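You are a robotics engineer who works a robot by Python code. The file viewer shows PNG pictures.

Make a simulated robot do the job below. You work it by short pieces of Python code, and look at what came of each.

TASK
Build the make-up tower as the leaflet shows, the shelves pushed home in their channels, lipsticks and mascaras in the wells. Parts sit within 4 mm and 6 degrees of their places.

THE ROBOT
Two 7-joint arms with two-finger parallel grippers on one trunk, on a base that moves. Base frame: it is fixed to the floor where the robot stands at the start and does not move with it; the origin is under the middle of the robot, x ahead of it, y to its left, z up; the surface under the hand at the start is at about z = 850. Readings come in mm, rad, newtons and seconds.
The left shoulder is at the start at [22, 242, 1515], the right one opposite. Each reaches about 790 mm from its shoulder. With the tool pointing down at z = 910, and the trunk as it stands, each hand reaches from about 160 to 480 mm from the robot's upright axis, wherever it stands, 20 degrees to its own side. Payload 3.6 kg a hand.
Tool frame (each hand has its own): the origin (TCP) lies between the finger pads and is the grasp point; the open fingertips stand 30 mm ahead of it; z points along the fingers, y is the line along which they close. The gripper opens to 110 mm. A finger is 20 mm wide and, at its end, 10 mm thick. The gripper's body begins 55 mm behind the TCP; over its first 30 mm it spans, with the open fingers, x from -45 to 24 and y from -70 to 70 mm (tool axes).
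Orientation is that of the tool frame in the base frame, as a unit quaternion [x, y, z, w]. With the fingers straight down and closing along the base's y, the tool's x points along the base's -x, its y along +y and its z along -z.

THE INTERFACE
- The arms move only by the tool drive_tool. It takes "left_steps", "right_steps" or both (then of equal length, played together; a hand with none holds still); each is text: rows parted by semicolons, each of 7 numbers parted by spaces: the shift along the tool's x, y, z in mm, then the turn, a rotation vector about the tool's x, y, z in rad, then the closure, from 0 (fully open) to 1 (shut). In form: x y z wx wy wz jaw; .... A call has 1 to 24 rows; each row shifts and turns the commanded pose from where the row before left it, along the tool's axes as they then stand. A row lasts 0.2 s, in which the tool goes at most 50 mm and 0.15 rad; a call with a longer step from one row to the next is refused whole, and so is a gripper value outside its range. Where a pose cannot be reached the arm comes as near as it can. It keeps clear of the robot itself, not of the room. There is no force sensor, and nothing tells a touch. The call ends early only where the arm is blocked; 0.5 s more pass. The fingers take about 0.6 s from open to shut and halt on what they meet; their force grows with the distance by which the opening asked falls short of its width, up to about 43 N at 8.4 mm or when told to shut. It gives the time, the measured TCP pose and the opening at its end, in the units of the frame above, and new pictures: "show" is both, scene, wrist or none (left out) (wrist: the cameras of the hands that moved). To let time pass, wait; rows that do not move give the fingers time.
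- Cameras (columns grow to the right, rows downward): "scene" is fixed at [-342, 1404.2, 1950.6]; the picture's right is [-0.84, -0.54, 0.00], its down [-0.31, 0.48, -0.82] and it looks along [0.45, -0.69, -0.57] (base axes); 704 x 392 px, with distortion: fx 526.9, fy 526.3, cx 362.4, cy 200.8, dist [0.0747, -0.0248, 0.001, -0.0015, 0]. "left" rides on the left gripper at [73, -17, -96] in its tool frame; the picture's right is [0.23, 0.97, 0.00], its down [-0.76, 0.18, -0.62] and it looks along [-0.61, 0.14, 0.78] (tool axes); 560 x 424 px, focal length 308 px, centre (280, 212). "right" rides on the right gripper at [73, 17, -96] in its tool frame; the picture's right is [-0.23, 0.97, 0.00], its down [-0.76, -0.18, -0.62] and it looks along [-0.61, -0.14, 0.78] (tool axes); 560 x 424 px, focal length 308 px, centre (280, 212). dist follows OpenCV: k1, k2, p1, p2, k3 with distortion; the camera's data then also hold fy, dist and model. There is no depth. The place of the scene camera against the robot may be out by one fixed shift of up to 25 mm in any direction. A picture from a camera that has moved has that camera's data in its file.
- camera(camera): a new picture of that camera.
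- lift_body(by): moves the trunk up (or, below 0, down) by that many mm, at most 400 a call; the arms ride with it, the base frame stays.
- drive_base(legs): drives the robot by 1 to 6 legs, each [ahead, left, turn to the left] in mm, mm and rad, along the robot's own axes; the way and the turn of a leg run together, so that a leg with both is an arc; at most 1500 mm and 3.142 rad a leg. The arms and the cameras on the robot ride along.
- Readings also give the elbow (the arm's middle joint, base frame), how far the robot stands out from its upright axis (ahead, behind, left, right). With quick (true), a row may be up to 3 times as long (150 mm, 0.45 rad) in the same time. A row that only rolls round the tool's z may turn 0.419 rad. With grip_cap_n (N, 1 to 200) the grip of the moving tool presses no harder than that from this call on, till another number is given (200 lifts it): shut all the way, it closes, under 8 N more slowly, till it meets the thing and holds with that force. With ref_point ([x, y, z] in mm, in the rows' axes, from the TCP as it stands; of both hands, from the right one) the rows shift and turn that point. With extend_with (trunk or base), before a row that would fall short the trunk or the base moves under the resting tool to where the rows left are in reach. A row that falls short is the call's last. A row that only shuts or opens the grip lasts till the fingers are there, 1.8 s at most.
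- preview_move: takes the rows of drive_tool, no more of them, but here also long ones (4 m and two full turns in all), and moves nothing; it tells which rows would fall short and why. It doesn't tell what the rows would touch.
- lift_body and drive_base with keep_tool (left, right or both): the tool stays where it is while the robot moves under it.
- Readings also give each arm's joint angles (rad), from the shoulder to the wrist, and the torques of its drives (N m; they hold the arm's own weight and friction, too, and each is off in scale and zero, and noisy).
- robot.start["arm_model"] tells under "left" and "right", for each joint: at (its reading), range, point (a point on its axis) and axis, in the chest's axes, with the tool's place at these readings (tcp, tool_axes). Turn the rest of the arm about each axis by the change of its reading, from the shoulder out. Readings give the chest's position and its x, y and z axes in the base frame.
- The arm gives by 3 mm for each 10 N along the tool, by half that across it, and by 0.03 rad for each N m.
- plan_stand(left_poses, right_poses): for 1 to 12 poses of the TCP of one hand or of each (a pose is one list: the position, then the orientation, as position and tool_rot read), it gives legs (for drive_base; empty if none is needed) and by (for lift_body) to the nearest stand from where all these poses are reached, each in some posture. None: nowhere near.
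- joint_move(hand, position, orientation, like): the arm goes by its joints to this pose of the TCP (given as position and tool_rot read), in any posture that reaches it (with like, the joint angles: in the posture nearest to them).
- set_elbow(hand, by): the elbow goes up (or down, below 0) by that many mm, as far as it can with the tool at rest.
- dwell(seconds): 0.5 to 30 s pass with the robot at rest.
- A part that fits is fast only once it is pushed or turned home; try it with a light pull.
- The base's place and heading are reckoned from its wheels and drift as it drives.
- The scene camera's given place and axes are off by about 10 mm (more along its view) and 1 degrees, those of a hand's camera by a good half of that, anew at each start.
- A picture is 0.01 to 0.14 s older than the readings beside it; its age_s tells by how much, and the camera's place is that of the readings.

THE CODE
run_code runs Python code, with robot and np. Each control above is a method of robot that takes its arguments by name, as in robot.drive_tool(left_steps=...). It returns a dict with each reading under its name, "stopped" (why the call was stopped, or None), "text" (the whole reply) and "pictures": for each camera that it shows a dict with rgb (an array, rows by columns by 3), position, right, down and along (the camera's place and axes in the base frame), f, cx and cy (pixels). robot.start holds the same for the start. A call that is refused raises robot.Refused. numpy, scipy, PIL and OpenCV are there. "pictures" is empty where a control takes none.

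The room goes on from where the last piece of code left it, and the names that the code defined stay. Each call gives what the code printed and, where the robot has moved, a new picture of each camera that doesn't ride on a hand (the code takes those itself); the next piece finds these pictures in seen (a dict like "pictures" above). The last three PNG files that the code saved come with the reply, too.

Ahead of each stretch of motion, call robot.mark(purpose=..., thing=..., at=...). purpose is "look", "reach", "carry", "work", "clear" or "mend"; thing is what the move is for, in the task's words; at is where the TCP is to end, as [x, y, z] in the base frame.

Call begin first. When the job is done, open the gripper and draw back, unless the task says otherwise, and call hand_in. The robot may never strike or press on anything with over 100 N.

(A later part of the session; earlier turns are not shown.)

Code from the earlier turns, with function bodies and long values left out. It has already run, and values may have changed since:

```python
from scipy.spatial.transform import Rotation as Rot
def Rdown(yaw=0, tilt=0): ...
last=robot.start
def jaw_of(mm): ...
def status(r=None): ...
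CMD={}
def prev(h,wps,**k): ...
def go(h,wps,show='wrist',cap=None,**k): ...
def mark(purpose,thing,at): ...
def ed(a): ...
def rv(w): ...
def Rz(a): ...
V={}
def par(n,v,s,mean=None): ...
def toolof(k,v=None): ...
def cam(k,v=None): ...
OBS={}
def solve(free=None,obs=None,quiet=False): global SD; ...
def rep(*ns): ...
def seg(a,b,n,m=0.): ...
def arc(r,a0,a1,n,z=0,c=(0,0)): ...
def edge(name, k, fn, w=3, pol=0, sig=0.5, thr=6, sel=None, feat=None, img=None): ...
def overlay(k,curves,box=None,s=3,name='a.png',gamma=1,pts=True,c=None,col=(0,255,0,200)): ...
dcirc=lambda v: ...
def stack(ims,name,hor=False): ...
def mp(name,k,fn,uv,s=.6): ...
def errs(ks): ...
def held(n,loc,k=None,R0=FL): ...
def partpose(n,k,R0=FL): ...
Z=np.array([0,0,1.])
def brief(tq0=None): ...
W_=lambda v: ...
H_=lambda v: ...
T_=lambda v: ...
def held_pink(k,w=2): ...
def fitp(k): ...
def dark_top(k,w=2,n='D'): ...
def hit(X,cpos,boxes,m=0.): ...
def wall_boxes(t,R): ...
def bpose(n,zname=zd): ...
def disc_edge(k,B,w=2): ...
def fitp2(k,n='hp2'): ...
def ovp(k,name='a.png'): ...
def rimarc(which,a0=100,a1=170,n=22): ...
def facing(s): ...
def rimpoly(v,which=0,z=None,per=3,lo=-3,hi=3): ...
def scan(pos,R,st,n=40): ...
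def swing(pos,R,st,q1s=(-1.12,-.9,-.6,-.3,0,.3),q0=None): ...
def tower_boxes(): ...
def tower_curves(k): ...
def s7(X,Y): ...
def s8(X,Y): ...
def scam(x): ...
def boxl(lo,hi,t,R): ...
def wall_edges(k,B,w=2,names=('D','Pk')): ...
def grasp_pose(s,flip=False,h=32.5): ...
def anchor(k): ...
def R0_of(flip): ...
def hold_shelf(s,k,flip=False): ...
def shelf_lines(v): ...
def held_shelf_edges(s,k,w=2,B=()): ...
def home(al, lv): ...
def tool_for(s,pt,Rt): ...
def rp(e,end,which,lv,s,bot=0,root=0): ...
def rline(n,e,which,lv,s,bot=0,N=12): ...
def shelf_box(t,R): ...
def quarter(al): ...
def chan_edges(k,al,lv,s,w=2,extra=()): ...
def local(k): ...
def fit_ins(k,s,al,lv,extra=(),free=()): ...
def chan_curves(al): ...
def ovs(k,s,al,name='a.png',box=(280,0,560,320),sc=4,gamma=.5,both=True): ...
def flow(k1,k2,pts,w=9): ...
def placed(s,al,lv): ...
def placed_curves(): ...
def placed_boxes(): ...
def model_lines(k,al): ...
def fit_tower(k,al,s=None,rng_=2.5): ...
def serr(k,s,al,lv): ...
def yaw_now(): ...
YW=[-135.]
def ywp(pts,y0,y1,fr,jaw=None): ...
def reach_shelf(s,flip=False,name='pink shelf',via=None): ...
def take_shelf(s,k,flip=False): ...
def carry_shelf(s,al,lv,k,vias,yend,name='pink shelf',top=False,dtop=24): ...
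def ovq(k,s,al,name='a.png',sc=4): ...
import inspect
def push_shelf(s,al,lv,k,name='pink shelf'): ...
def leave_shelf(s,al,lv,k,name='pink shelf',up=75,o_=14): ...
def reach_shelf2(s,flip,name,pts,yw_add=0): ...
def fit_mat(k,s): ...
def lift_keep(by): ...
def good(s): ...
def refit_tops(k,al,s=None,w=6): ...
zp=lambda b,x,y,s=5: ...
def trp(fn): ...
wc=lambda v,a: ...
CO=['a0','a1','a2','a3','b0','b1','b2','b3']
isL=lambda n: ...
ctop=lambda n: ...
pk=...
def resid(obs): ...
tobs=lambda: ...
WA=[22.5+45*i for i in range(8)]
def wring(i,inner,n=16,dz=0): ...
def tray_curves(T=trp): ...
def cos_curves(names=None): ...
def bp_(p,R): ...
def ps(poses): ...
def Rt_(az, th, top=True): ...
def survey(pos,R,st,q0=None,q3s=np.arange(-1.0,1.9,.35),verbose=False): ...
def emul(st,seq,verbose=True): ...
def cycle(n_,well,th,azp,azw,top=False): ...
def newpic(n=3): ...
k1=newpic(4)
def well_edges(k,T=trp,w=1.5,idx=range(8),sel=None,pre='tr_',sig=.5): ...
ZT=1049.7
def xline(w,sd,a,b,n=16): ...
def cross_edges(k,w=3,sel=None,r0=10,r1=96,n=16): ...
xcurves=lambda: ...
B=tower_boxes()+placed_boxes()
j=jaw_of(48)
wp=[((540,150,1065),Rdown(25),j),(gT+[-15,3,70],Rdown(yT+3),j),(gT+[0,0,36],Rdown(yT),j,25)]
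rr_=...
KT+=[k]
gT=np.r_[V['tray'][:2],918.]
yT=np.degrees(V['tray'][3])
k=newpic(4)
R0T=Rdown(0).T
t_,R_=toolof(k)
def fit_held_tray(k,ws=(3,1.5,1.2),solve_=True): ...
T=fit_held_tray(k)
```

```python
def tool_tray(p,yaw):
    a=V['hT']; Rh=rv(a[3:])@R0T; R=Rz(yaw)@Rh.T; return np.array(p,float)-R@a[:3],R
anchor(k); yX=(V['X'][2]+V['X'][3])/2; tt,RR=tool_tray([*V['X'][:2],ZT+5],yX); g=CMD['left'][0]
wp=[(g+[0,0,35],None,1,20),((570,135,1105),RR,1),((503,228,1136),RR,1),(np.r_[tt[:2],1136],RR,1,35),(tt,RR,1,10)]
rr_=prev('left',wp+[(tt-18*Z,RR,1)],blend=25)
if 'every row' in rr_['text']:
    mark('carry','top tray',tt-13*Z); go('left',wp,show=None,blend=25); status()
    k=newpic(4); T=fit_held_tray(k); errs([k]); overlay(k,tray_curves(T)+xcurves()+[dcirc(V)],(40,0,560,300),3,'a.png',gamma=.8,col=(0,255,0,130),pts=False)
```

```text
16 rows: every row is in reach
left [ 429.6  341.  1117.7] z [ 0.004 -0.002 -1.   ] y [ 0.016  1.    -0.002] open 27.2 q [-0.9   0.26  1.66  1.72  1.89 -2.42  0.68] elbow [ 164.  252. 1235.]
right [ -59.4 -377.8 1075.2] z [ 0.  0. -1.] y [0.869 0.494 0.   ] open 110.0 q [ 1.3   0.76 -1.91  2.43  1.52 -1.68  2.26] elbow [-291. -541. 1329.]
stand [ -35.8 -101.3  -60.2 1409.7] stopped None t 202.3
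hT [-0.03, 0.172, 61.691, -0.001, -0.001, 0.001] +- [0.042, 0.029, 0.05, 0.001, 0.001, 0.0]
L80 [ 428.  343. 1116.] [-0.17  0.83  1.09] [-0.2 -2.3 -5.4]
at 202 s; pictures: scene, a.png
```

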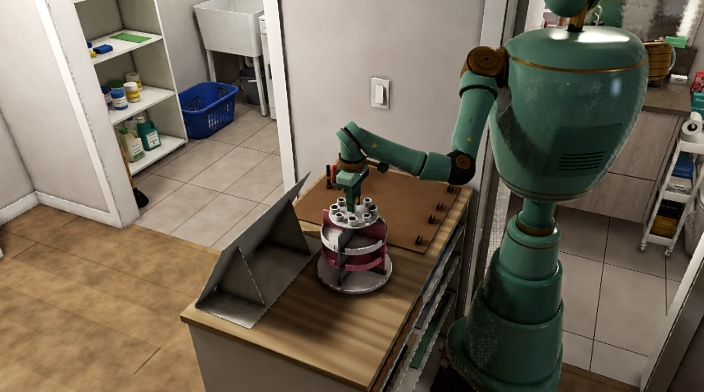

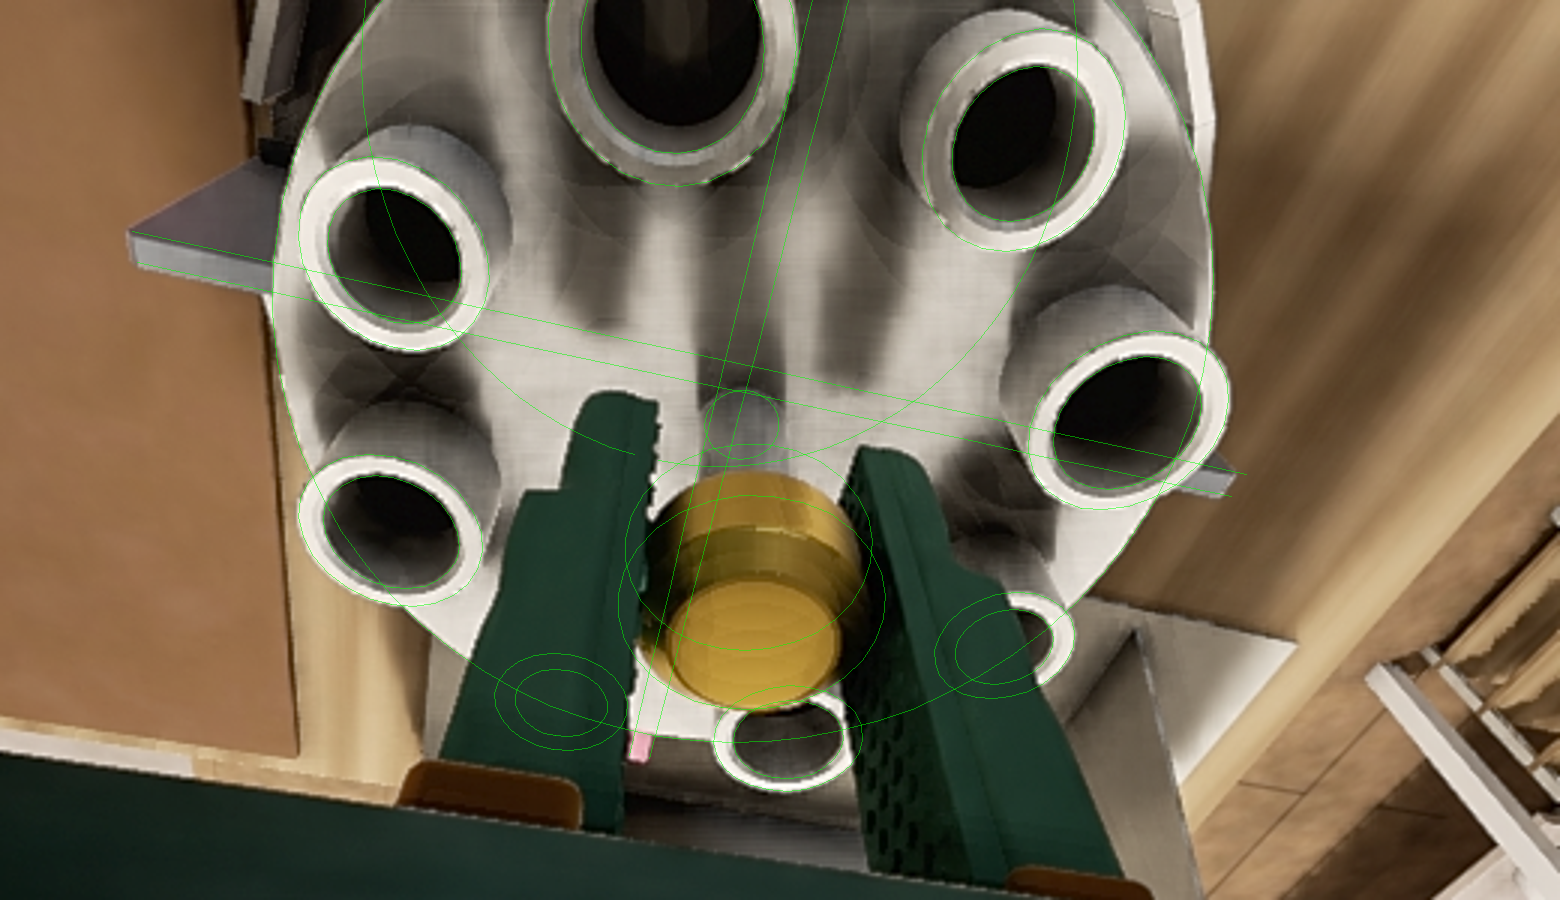

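```python
def tray_hide(k,m=1.5):
    t0,R0_=partpose('hT',k,R0T)
    def sel(X,c):
        C=(c['position']-t0)@R0_; P=(X-t0)@R0_; ok=np.ones(len(X),bool)
        for z_ in (8,12.1):
            Q=C+(P-C)*((z_-C[2])/(P[:,2]-C[2]))[:,None]; ok&=np.linalg.norm(Q[:,:2],axis=1)>72.3+m
        for z_ in (18,24,30.5):
            Q=C+(P-C)*((z_-C[2])/(P[:,2]-C[2]))[:,None]
            for i in range(8): ok&=np.linalg.norm(Q[:,:2]-wc(V,WA[i])[:2],axis=1)>V['tw'][2+i%2]+m
        return ok
    return sel
print(cross_edges(k,2,tray_hide(k),70,96,14))
for e in (1,-1):
    for sd in (1,-1):
        pass
mp('XPend',k,lambda v:xline('P',0,98.9,99.3,2)(v)[1:],zp((40,0),638,762,3),.6)
XO=lambda k:[o for o in local(k) if o[0]=='X']
solve(['n_'+k],XO(k)); rep('n_'+k); resid(XO(k))
pn,Rn=partpose('hT',k,R0T); print('tray-cross',(pn-[*V['X'][:2],ZT]).round(2),(1e3*Rot.from_matrix(Rn@Rz(yX).T).as_rotvec()).round(1))
ims=[overlay(k,xcurves()+placed_curves(),b_,9,None,gamma=.8,col=(0,255,0,150)) for b_ in [(70,0,170,110),(410,0,470,180),(235,225,275,270)]]
stack(ims,'a.png',True)
```

```text
25
iters 3 n 26 rms 0.23 med 0.11
n_L80 [-0.5986, 0.0662, -0.5142, -0.0003, 0.0005, 0.0007] +- [0.228, 0.369, 0.491, 0.001, 0.001, 0.001]
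XD11@L80 (np.float64(0.18), np.float64(0.06), 4)
XD1-1@L80 (np.float64(0.01), np.float64(0.07), 8)
XD-11@L80 (np.float64(-0.09), np.float64(0.14), 3)
XD-1-1@L80 (np.float64(0.02), np.float64(0.05), 9)
XPend@L80 [ 0.1 -0.4]
tray-cross [-0.39  0.9   5.61] [-1.1 -4.3 -3.9]
at 202 s; pictures: a.png
```

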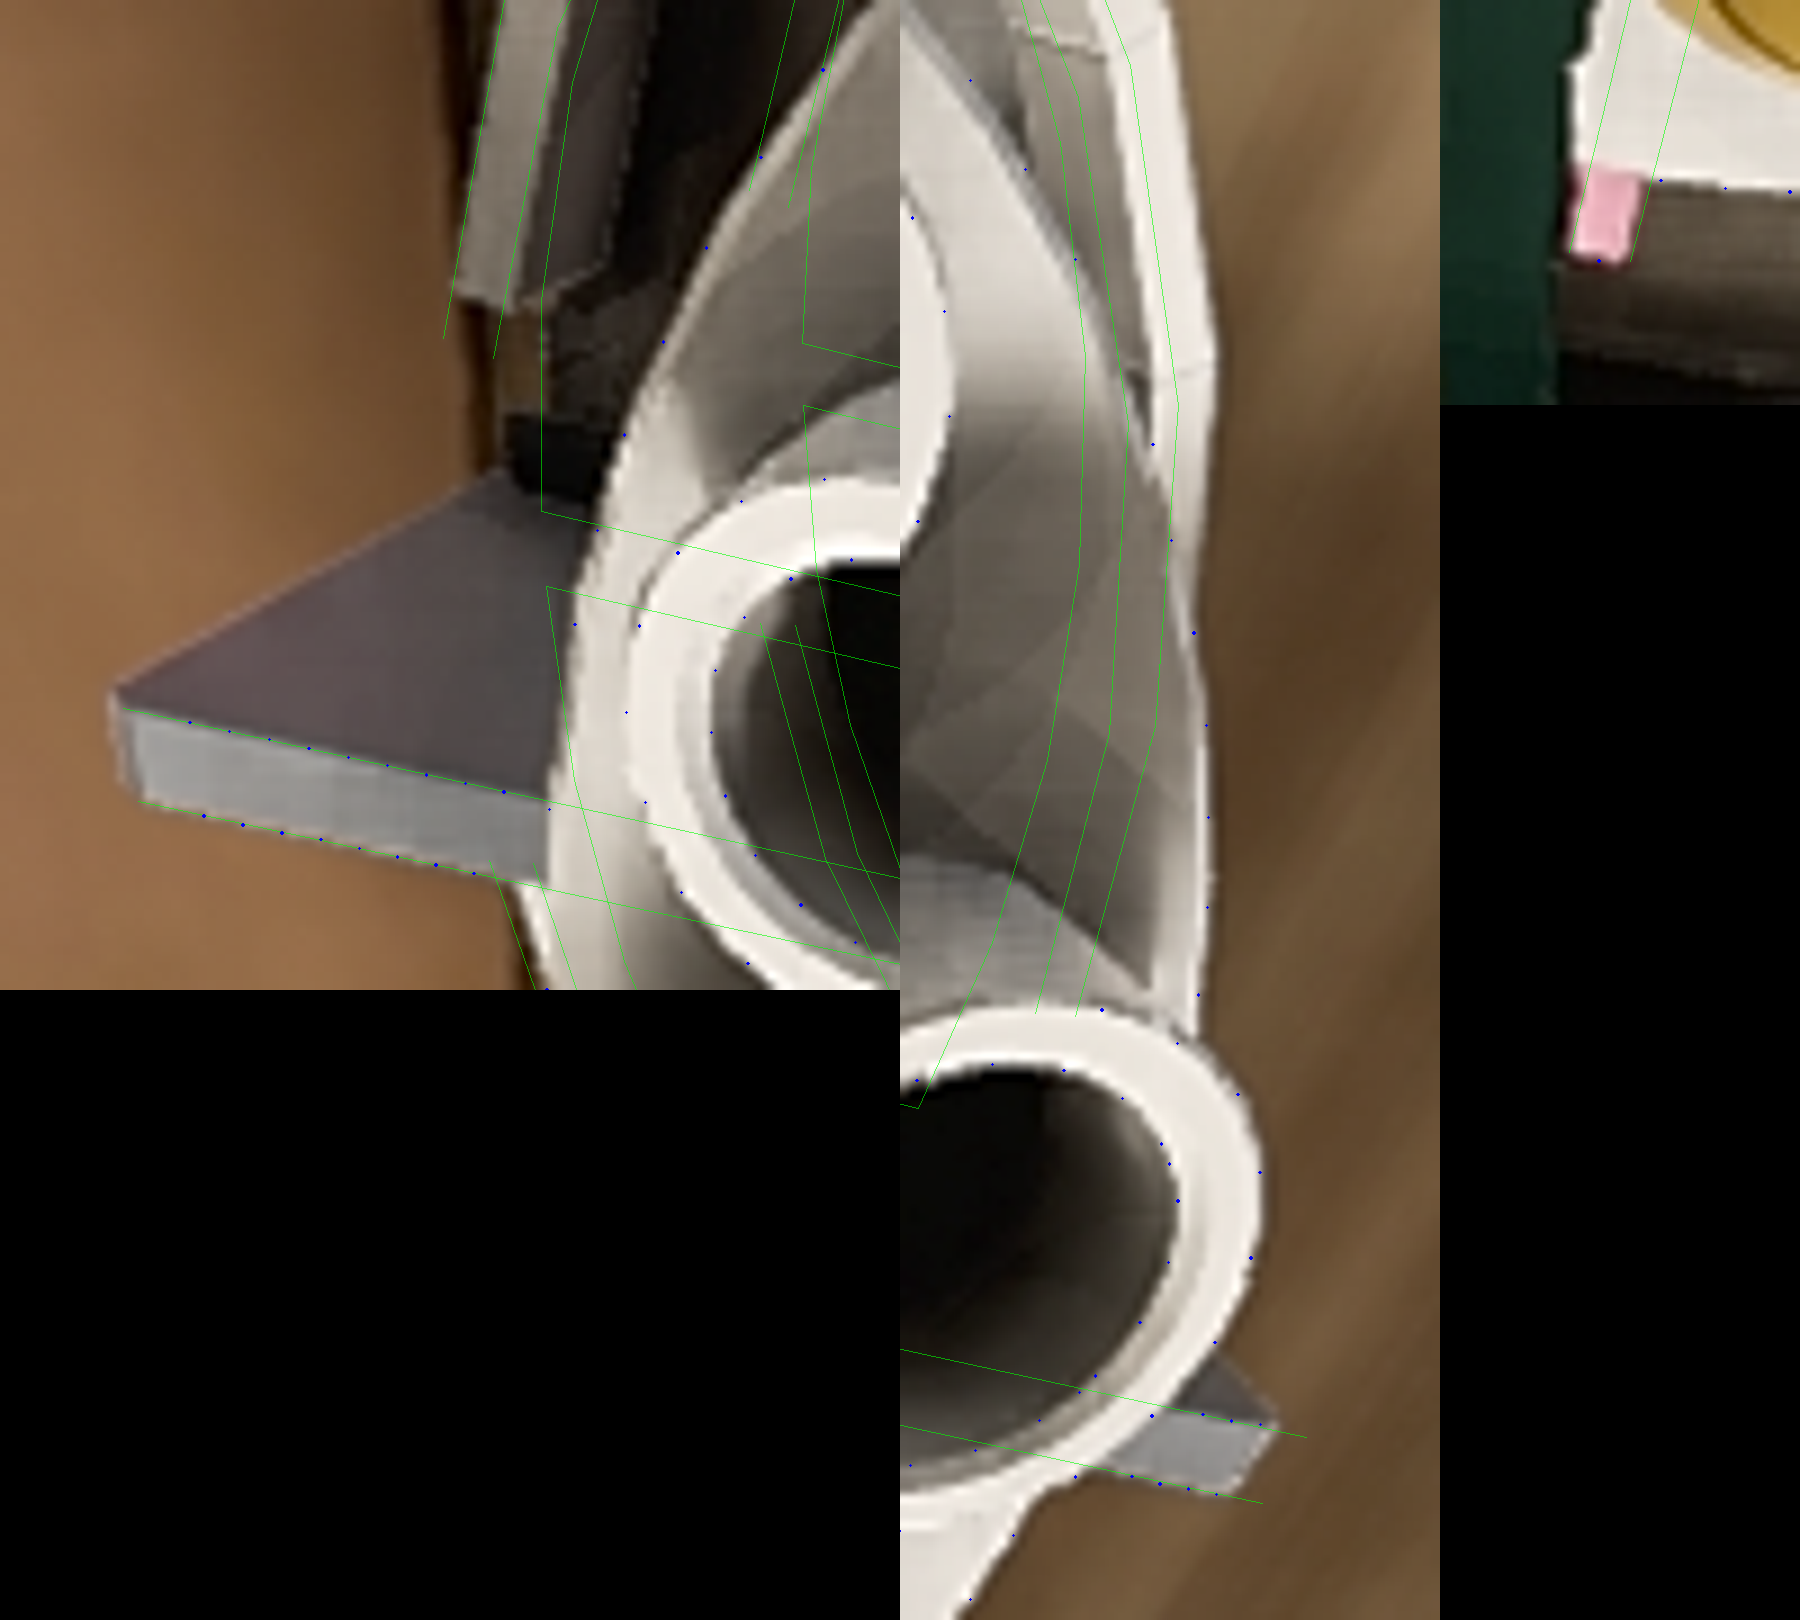

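```python
anchor(k); tq=np.array(last['left_joint torques'])
t1,RR=tool_tray([*V['X'][:2],ZT+1],yX); t2,_=tool_tray([*V['X'][:2],ZT-6],yX)
mark('work','top tray',t2-3*Z)
go('left',[(t1,RR,1,4),(t2,RR,1,3)],show=None,blend=0); brief(tq)
k=newpic(4); T=fit_held_tray(k); cross_edges(k,3,tray_hide(k),70,96,14); solve(['n_'+k],XO(k)); rep('n_'+k)
pn,Rn=partpose('hT',k,R0T); print('tray-cross',(pn-[*V['X'][:2],ZT]).round(2),(1e3*Rot.from_matrix(Rn@Rz(yX).T).as_rotvec()).round(1))
overlay(k,xcurves(),(40,0,560,300),3,'a.png',gamma=.8,col=(0,255,0,130),pts=False)
```

```text
at [ 431.3  339.3 1106.3] lag [ 3.8 -3.6  0.9] open 27.2 F [0.4 0.3 0.8] None
hT [-0.007, 0.16, 61.67, -0.0, -0.002, 0.001] +- [0.041, 0.028, 0.05, 0.001, 0.001, 0.0]
iters 3 n 47 rms 0.35 med 0.17
n_L81 [-0.6141, 1.1833, -0.2279, 0.001, 0.0002, -0.0007] +- [0.254, 0.202, 0.535, 0.001, 0.001, 0.001]
tray-cross [-0.45  0.04 -5.69] [-4.6  0.1  3.5]
at 204 s; pictures: scene, a.png
```

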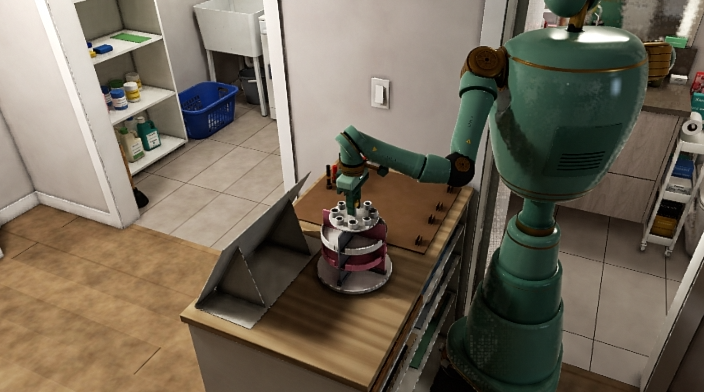

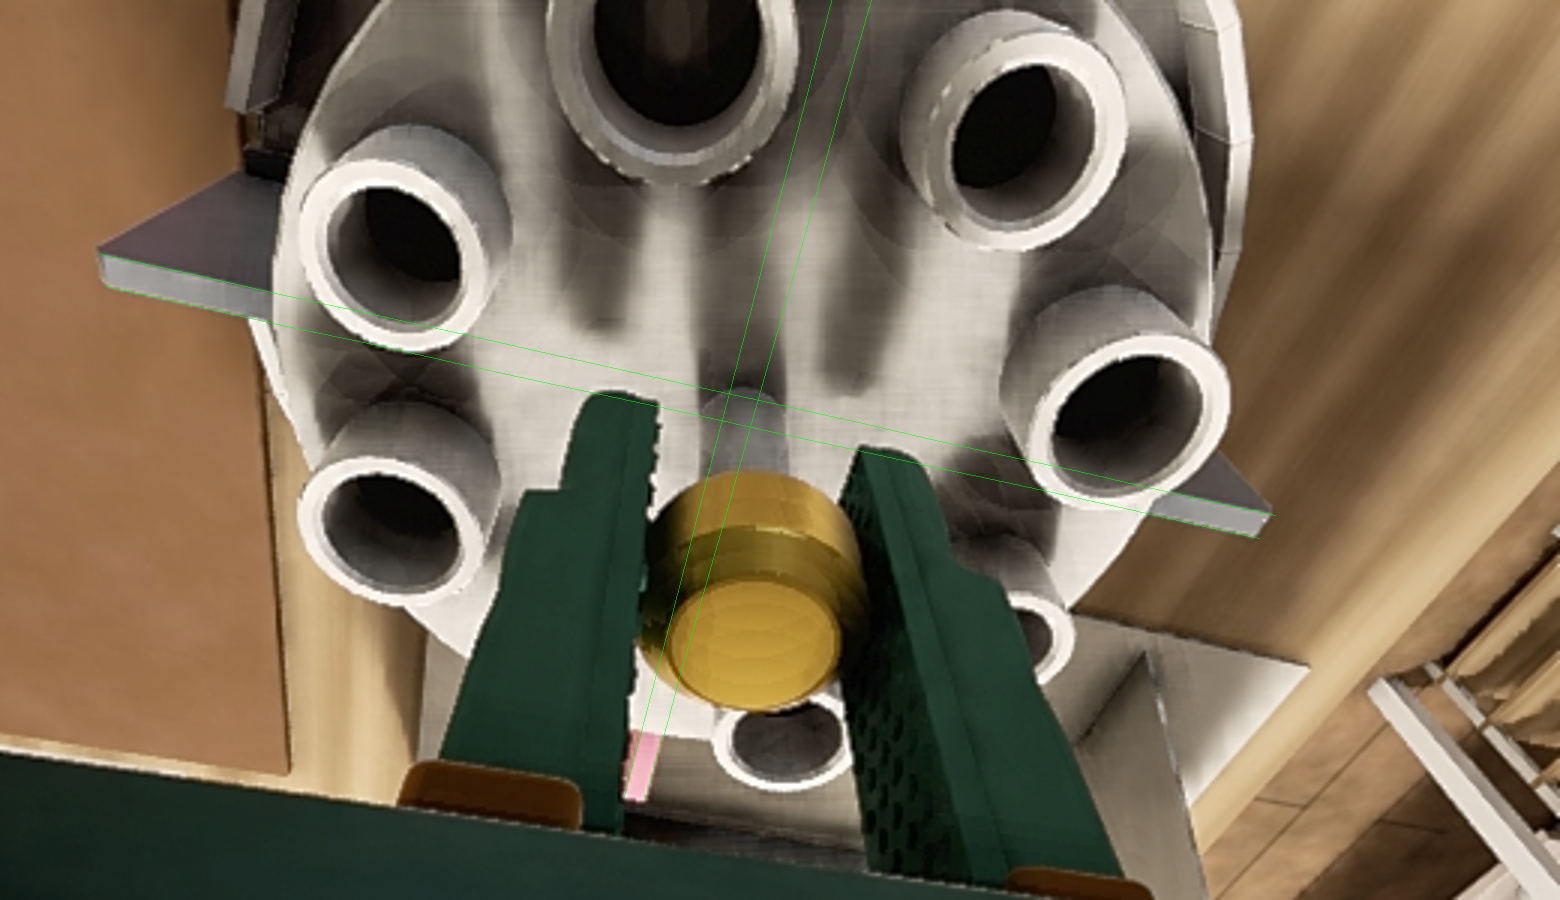

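```python
anchor(k); C0=np.array([430.0,341.6])
t3,RR=tool_tray([*C0,ZT-7],yX); t4,_=tool_tray([*C0,ZT-11],yX)
go('left',[(t3,RR,1,2),(t4,RR,1,2)],show=None,blend=0); brief(tq)
k=newpic(4); T=fit_held_tray(k)
pn,Rn=partpose('hT',k,R0T); print('tray',(pn-[0,0,ZT]).round(2),(1e3*Rot.from_matrix(Rn@Rz(yX).T).as_rotvec()).round(1))
V['X'][:2]=pn[:2]
overlay(k,xcurves()+placed_curves(),(40,0,560,300),3,'a.png',gamma=.8,col=(0,255,0,130),pts=False)
```

```text
at [ 434.   336.6 1103. ] lag [ 3.9 -4.9  2.6] open 27.2 F [ 1.1 -0.8 -6.2] None
hT [-0.226, 0.173, 61.712, -0.001, -0.005, 0.001] +- [0.041, 0.029, 0.05, 0.001, 0.001, 0.0]
tray [430.71 340.87  -7.73] [ 0.6 -3.4  2.1]
at 205 s; pictures: scene, a.png
```

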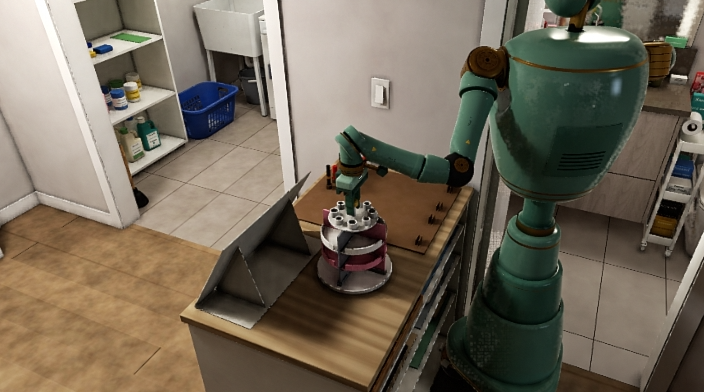

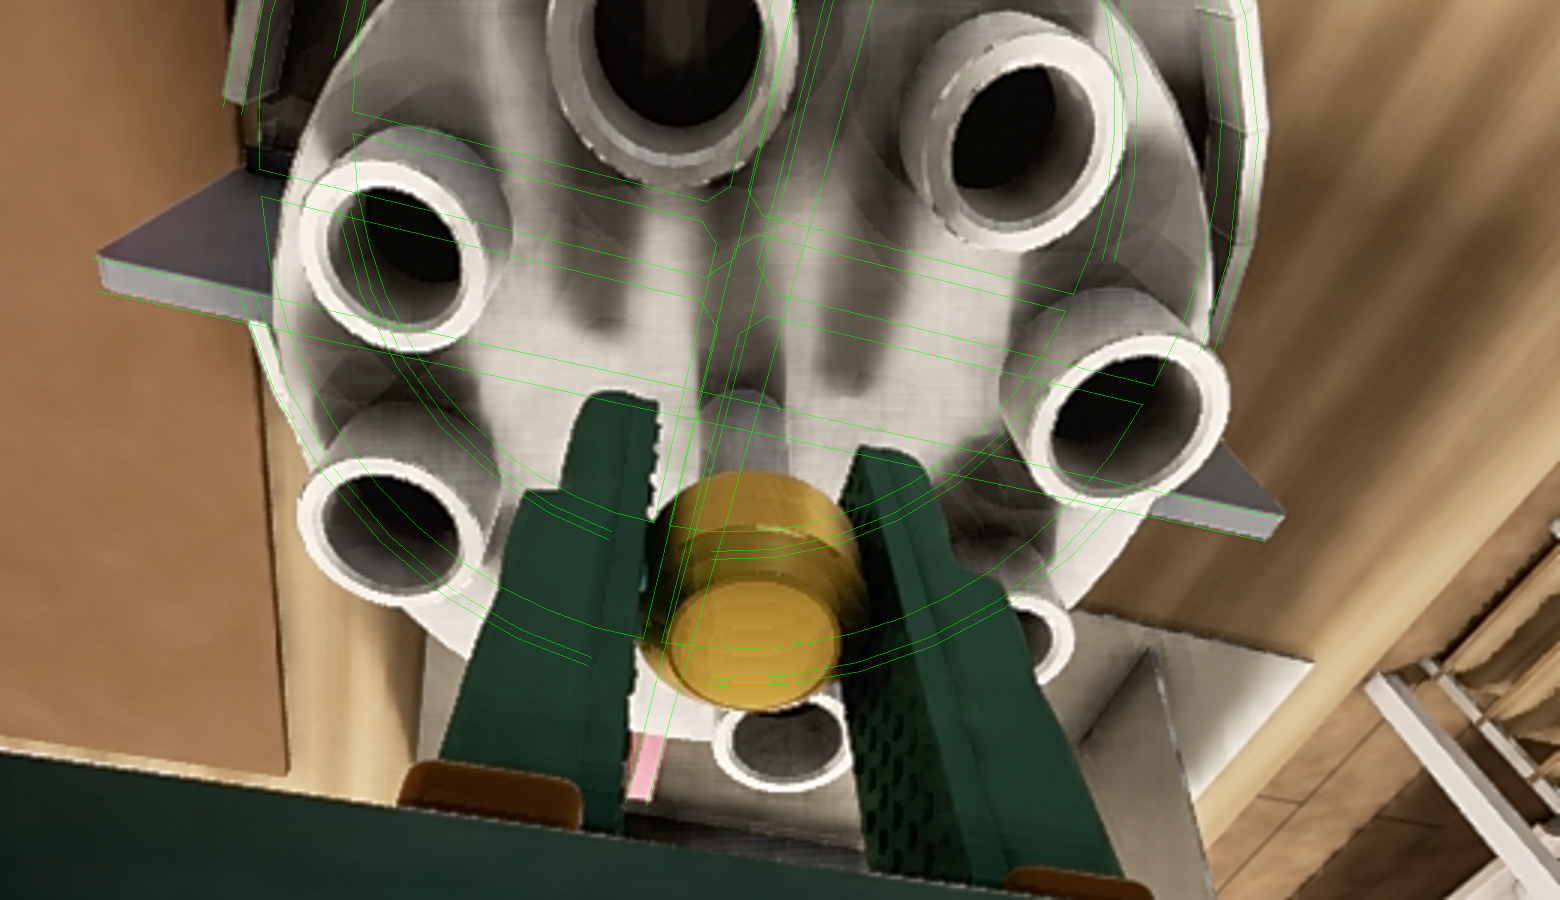

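```python
p0=CMD['left'][0]; mark('clear','top tray',p0+62*Z)
go('left',[(p0+2.2*Z,None,1)],show=None); go('left',[(None,None,jaw_of(42))],show=None)
go('left',[(p0+62*Z,None,None,30)],show=None); status()
k=newpic(4); kTop=k
tray_mat=V['tray'].copy()
for o_ in tobs(): OBS.pop(o_)
par('tray',[*pn[:2],ZT-8,yX,0,0],[2,2,.7,.02,.005,.005])
def fit_tray(k,free,ws=(4,2,1.2),sel=None):
    for w_ in ws:
        if w_<4: well_edges(k,w=min(w_,1.5),sel=sel)
        edge('tr_p',k,trp(lambda v:arc(v['tk'][0],0,357,100,v['tk'][1])),w_,thr=15,sig=.6,sel=sel)
        solve(free,local(k),quiet=True)
    rep(*free)
fit_tray(k,['tray'])
overlay(k,tray_curves()+xcurves()+placed_curves()+[dcirc(V)],(60,0,540,300),3,'a.png',gamma=.8,col=(0,255,0,130),pts=False)
```

```text
left [ 435.3  336.8 1162.3] z [-0.004  0.004 -1.   ] y [0.01  1.    0.004] open 42.3 q [-1.04  0.3   1.68  1.76  2.06 -2.44  0.81] elbow [ 165.  279. 1271.]
right [ -59.4 -377.9 1075. ] z [ 0.  0. -1.] y [0.869 0.494 0.   ] open 110.0 q [ 1.3   0.76 -1.91  2.43  1.52 -1.68  2.26] elbow [-289. -541. 1330.]
stand [ -35.8 -101.3  -60.2 1409.3] stopped None t 206.9
tray [431.421, 340.575, 1041.627, -0.004, -0.004, 0.004] +- [0.057, 0.043, 0.087, 0.001, 0.002, 0.002]
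at 207 s; pictures: scene, a.png
```

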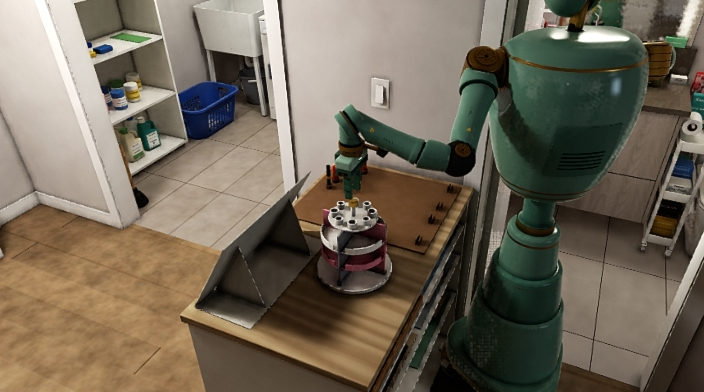

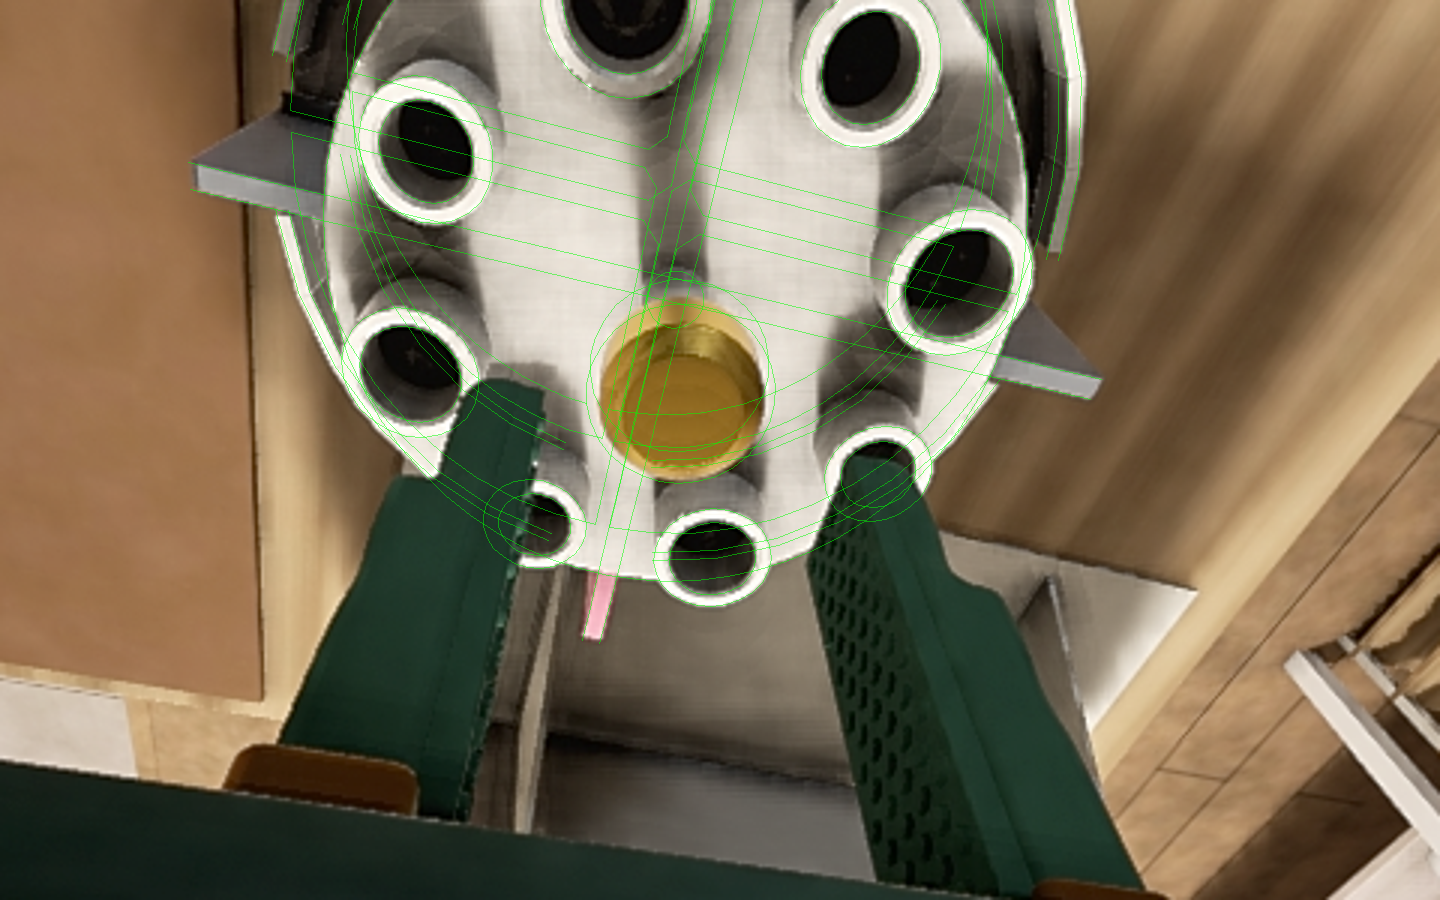

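```python
THT=15
def cgrasp(n_,az=None):
    az=np.degrees(np.arctan2(V[n_][1]-4,V[n_][0]-185))*.6 if az is None else az
    R=Rdown(az,THT); top=V['cos'][0 if isL(n_) else 1]
    return np.r_[V[n_],top-(17 if isL(n_) else 14)]-15*R[:,2],R,az
V['n_'+k][:3]=[-.5,.8,0]; V['tray'][:2]+=[-.5,.8]
anchor(k); n_='a1'; g,Rg,az=cgrasp(n_); j=jaw_of(36); print(g,az)
wp=[((500,190,1165),Rdown(az/2,6),j),(g+[-12,25,115],Rg,j),(g+[0,0,42],Rg,j,30)]
W_1=np.r_[V['tray'][:2]+54*ed(112.5),1120]
rr_=prev('left',wp+[(g,None,None),(g+115*Z,None,None),((560,150,1190),Rdown(5,THT),None),(W_1+80*Z,Rdown(10,THT),None),(W_1,None,None)],blend=40)
if 'every row' in rr_['text']:
    mark('reach','lipstick',g); go('left',wp,show=None,blend=40); status()
    k=newpic(4); errs([k]); overlay(k,cos_curves(),(60,0,540,330),3,'a.png',gamma=.7,col=(0,255,0,130),pts=False)
```

```text
[633.2491299  -87.61203087 921.64495329] -6.907116735571656
24 rows: every row is in reach
left [632.  -94.6 965. ] z [ 0.256 -0.032 -0.966] y [0.127 0.992 0.001] open 36.3 q [-0.08  0.65  0.33  1.47  0.99 -1.65  1.1 ] elbow [ 358.   91. 1165.]
right [ -59.3 -378.1 1075.1] z [ 0.  0. -1.] y [0.869 0.496 0.   ] open 110.0 q [ 1.29  0.76 -1.91  2.42  1.52 -1.68  2.26] elbow [-289. -541. 1330.]
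stand [ -35.8 -101.3  -60.2 1409.6] stopped None t 210.4
L84 [633. -88. 964.] [-0.59 -2.57  0.75] [ 1.   1.4 -1.7]
at 210 s; pictures: scene, a.png
```

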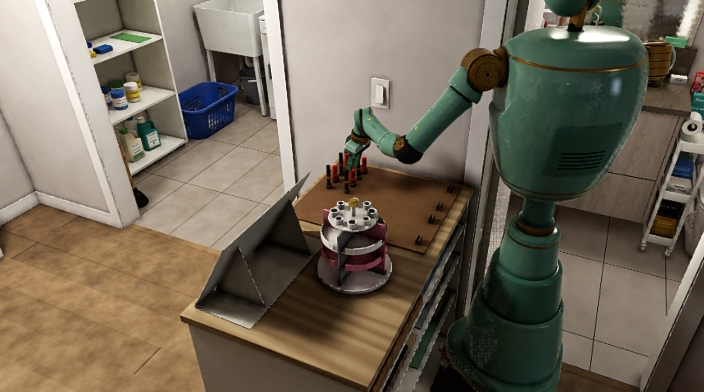

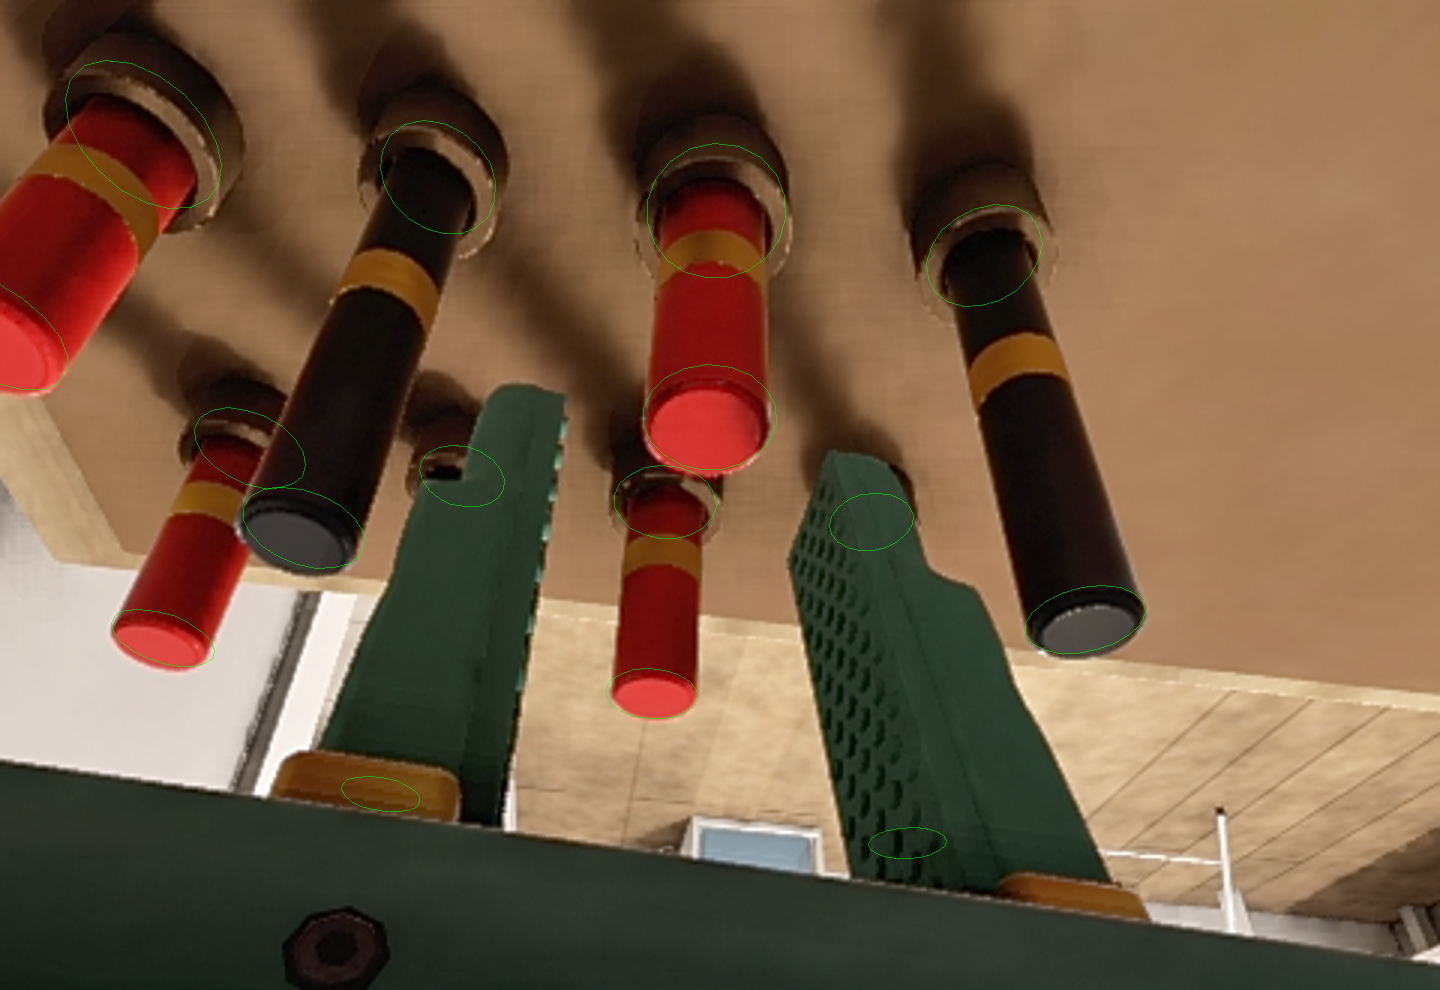

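```python
par('cL',[9.2,68.5,8.2,24,33],[1,3,1,4,4]); par('cM',[7.2,98.5,6.2,42,51],[1,3,1,5,5])
ty=lambda n:'cL' if isL(n) else 'cM'
ZM=856.
stT=lambda n:(lambda fn:(lambda v:np.atleast_2d(np.array(fn(v),float))+[v[n][0],v[n][1],ZM]))
def cyl_lines(t,C,z0=18):
    ph=np.degrees(np.arctan2(C[1],C[0])); al_=np.degrees(np.arccos(V[t][0]/np.hypot(C[0],C[1]))); L={}
    for sg in (1,-1):
        e=ed(ph+sg*al_)
        L['s%d'%sg]=lambda v,e=e:seg([*(v[t][0]*e),z0],[*(v[t][0]*e),v[t][1]-3],20)
    L['tn']=lambda v:arc(v[t][2],ph-70,ph+70,9,v[t][1]); L['tf']=lambda v:arc(v[t][2]+.15,ph+130,ph+230,7,v[t][1])
    L['b0']=lambda v:arc(v[t][0]+.15,ph-60,ph+60,8,v[t][3]); L['b1']=lambda v:arc(v[t][0]+.15,ph-60,ph+60,8,v[t][4])
    L['bot']=lambda v:arc(v[t][0],ph-70,ph+70,11,v['bot'][0])
    return L
par('bot',[0.7],[.5])
def cos_hide(me,rest):
    def sel(X,c):
        ok=np.ones(len(X),bool); C=c['position']; D=X-C
        for q in rest:
            if q==me: continue
            t=((V[q]-C[:2])@D[:,:2].T)/(D[:,:2]**2).sum(1); Q=C+D*t[:,None]
            ok&=~((np.linalg.norm(Q[:,:2]-V[q],axis=1)<V[ty(q)][0]+2.5)&(Q[:,2]<ZM+V[ty(q)][1]+12)&(Q[:,2]>ZM-10))
        return ok
    return sel
def cos_edges(k,names,w,rest=None,only=None):
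    for q in names:
        C=cam(k)['position']-[*V[q],ZM]
        for nm,fn in cyl_lines(ty(q),C).items():
            if nm!='bot' and (only is None or nm[0] in only): edge('co_'+q+nm,k,stT(q)(fn),w,thr=7,sig=.5 if nm[0]!='t' else .7,sel=cos_hide(q,rest or names))
def cyl_curves(k,names): return [stT(q)(fn)(V) for q in names for nm,fn in cyl_lines(ty(q),cam(k)['position']-[*V[q],ZM]).items() if nm!='bot']
for q,xy in {'a1':(708,428),'a0':(1088,628),'a2':(298,540),'b1':(655,697),'b3':(161,645)}.items(): mp('top'+q,k,stT(q)(lambda v,t=ty(q):[0,0,v[t][1]]),zp((60,0),*xy,3),.7)
for q,xy in {'a1':[(712,230),(712,263)],'a0':[(1010,334),(1019,375)],'a2':[(395,251),(378,289)]}.items():
    ph=np.degrees(np.arctan2(*(cam(k)['position'][:2]-V[q])[::-1]))
    for i in (0,1): mp('band%d'%i+q,k,stT(q)(lambda v,t=ty(q),i=i,ph=ph:[*(v[t][0]*ed(ph)),v[t][3+i]]),zp((60,0),*xy[i],3),2)
for o_ in [o for o in OBS if o.startswith('hol')]: OBS.pop(o_)
for kk,(b_,d_) in pk.items():
    for q,xy in d_.items():
        if 'top'+q+'@'+kk in OBS: mp('top'+q,kk,stT(q)(lambda v,t=ty(q):[0,0,v[t][1]]),zp(b_,*xy),.6)
cobs=lambda:[o for o in OBS if o.startswith(('co_','band')) or (o.startswith('top') and o[3:5] in CO)]
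solve(CO+['cL','cM','n_'+k],cobs()); rep(*CO,'cL','cM','n_'+k)
for o_ in [o for o in OBS if o.startswith('band')]: OBS.pop(o_)
for w_ in (2.5,1.5,1.2):
    for kk in (k,'L1','L4','L20'): cos_edges(kk,CO,w_ if kk==k else min(w_,1.5))
    solve(CO+['cL','cM','n_'+k,'n_L20'],cobs())
rep(*CO,'cL','cM','n_'+k)
overlay(k,cyl_curves(k,CO),(60,0,540,330),3,'a.png',gamma=.7,col=(0,255,0,130))
```

```text
iters 4 n 42 rms 0.61 med 0.28
a0 [638.658, -35.94] +- [0.57, 0.466]
a1 [637.963, -88.277] +- [0.733, 0.521]
a2 [637.692, -140.47] +- [0.721, 0.706]
a3 [636.942, -192.251] +- [1.378, 1.422]
b0 [712.073, -36.561] +- [1.153, 0.77]
b1 [713.428, -89.073] +- [0.939, 0.609]
b2 [712.13, -140.072] +- [1.118, 1.667]
b3 [712.354, -193.096] +- [1.427, 1.149]
cL [8.448, 68.001, 8.2, 27.154, 36.956] +- [0.894, 0.805, 1.0, 2.286, 2.172]
cM [7.074, 98.296, 6.2, 42.771, 53.109] +- [0.943, 0.602, 1.0, 1.809, 1.68]
n_L84 [-0.3899, -0.0852, -0.55, 0.0001, 0.0, -0.0001] +- [0.476, 0.486, 0.459, 0.001, 0.001, 0.001]
iters 7 n 1161 rms 1.01 med 0.38
iters 5 n 1155 rms 0.84 med 0.38
iters 5 n 1147 rms 0.75 med 0.37
a0 [638.399, -36.533] +- [0.162, 0.135]
a1 [638.141, -88.254] +- [0.172, 0.14]
a2 [637.145, -139.858] +- [0.174, 0.169]
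a3 [636.874, -191.794] +- [0.18, 0.219]
b0 [713.439, -37.011] +- [0.221, 0.167]
b1 [712.959, -89.173] +- [0.187, 0.149]
b2 [711.943, -140.682] +- [0.254, 0.233]
b3 [711.74, -192.854] +- [0.27, 0.24]
cL [9.313, 69.011, 8.136, 29.584, 39.262] +- [0.024, 0.202, 0.064, 0.229, 0.221]
cM [7.211, 99.379, 5.899, 44.698, 54.637] +- [0.026, 0.203, 0.09, 0.219, 0.212]
n_L84 [-0.1326, 0.1648, -1.09, 0.0013, -0.003, -0.0025] +- [0.172, 0.155, 0.202, 0.001, 0.001, 0.001]
at 210 s; pictures: a.png
```

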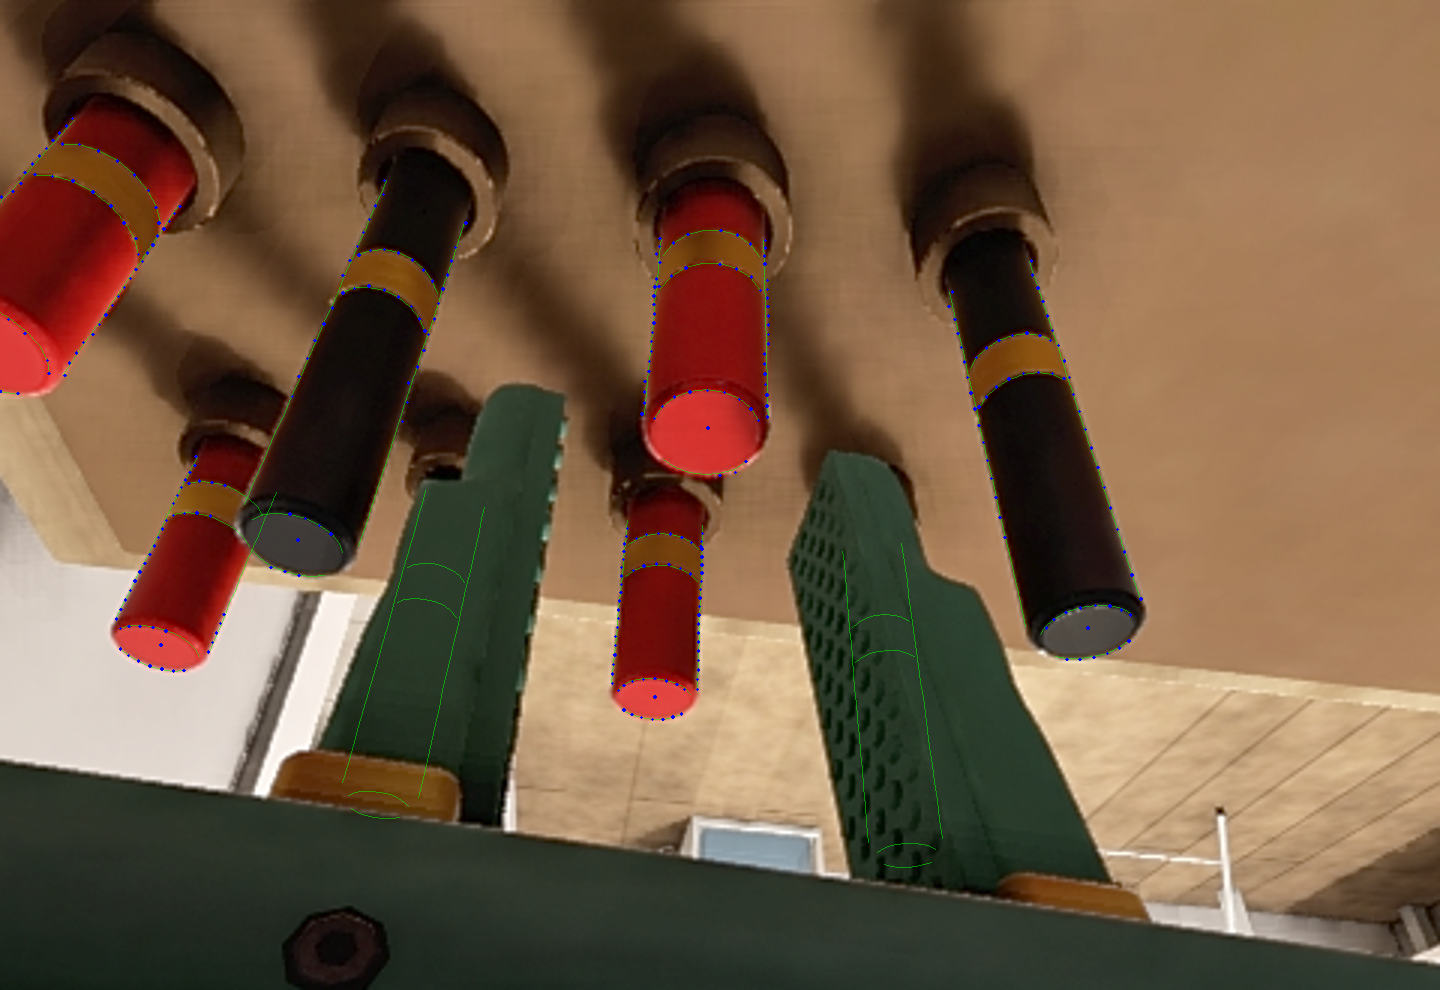

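```python
V['cos'][:2]=ZM+V['cL'][1],ZM+V['cM'][1]
HC={}; LEFT=list(CO); INW={}
def hT_(n,k): return lambda fn: held('h'+n,fn,k,HC[n])
def held_cyl(n,k,ws=(3,1.5,1.2),bot=False,z0=18,free=None,sel=None,extra=()):
    for w_ in ws:
        t0,R0_=partpose('h'+n,k,HC[n]); C=(cam(k)['position']-t0)@R0_
        for nm,fn in cyl_lines(ty(n),C,z0).items():
            if nm!='bot' or bot: edge('hc_'+nm,k,hT_(n,k)(fn),w_,thr=7,sig=.5 if nm[0]!='t' else .7,sel=sel)
        solve(free or ['h'+n],[o for o in local(k) if o.startswith('hc_')],quiet=True)
def hcurves(n,k,z0=1):
    t0,R0_=partpose('h'+n,k,HC[n]); C=(cam(k)['position']-t0)@R0_
    return [hT_(n,k)(fn)(V) for fn in cyl_lines(ty(n),C,z0).values()]
def take_cos(n,k):
    anchor(k); g,Rg,az=cgrasp(n)
    go('left',[(g,Rg,jaw_of(2*V[ty(n)][0]+11),20)],show=None); go('left',[(None,None,1.)],show=None); print('open',last['left_opening'],last['stopped'])
    LEFT.remove(n); k=newpic(4)
    for w_ in (3,1.5):
        cos_edges(k,LEFT,w_,rest=LEFT+[n])
        if local(k): solve(['n_'+k],local(k),quiet=True)
    t_,R_=toolof(k); HC[n]=Rdown(0,THT).T
    p_=R_.T@(np.r_[V[n],ZM]-t_); w0=Rot.from_matrix(R_.T@Rz(np.radians(az))@HC[n].T).as_rotvec()
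    par('h'+n,np.r_[p_,w0],[1,1,.6,.008,.008,.008]); print('prior',V['h'+n].round(3))
    held_cyl(n,k); rep('h'+n,'n_'+k); errs([k])
    overlay(k,hcurves(n,k)+cyl_curves(k,LEFT),(140,0,460,300),3,'b.png',gamma=.7,col=(0,255,0,130)); return k
k=take_cos('a1',k)
```

```text
open 17.6 None
prior [ 1.2932e+01 -4.4800e-01  6.4748e+01 -1.0000e-03  2.0000e-03 -2.0000e-03]
ha1 [12.955, -0.16, 64.281, -0.002, 0.006, -0.002] +- [0.244, 0.214, 0.369, 0.006, 0.006, 0.008]
n_L85 [-1.0344, -0.2202, -0.0627, 0.0019, -0.0011, -0.0007] +- 
L85 [634. -88. 922.] [-0.46  0.55 -0.62] [-0.8 -2.1 -2.1]
at 212 s; pictures: scene, b.png
```

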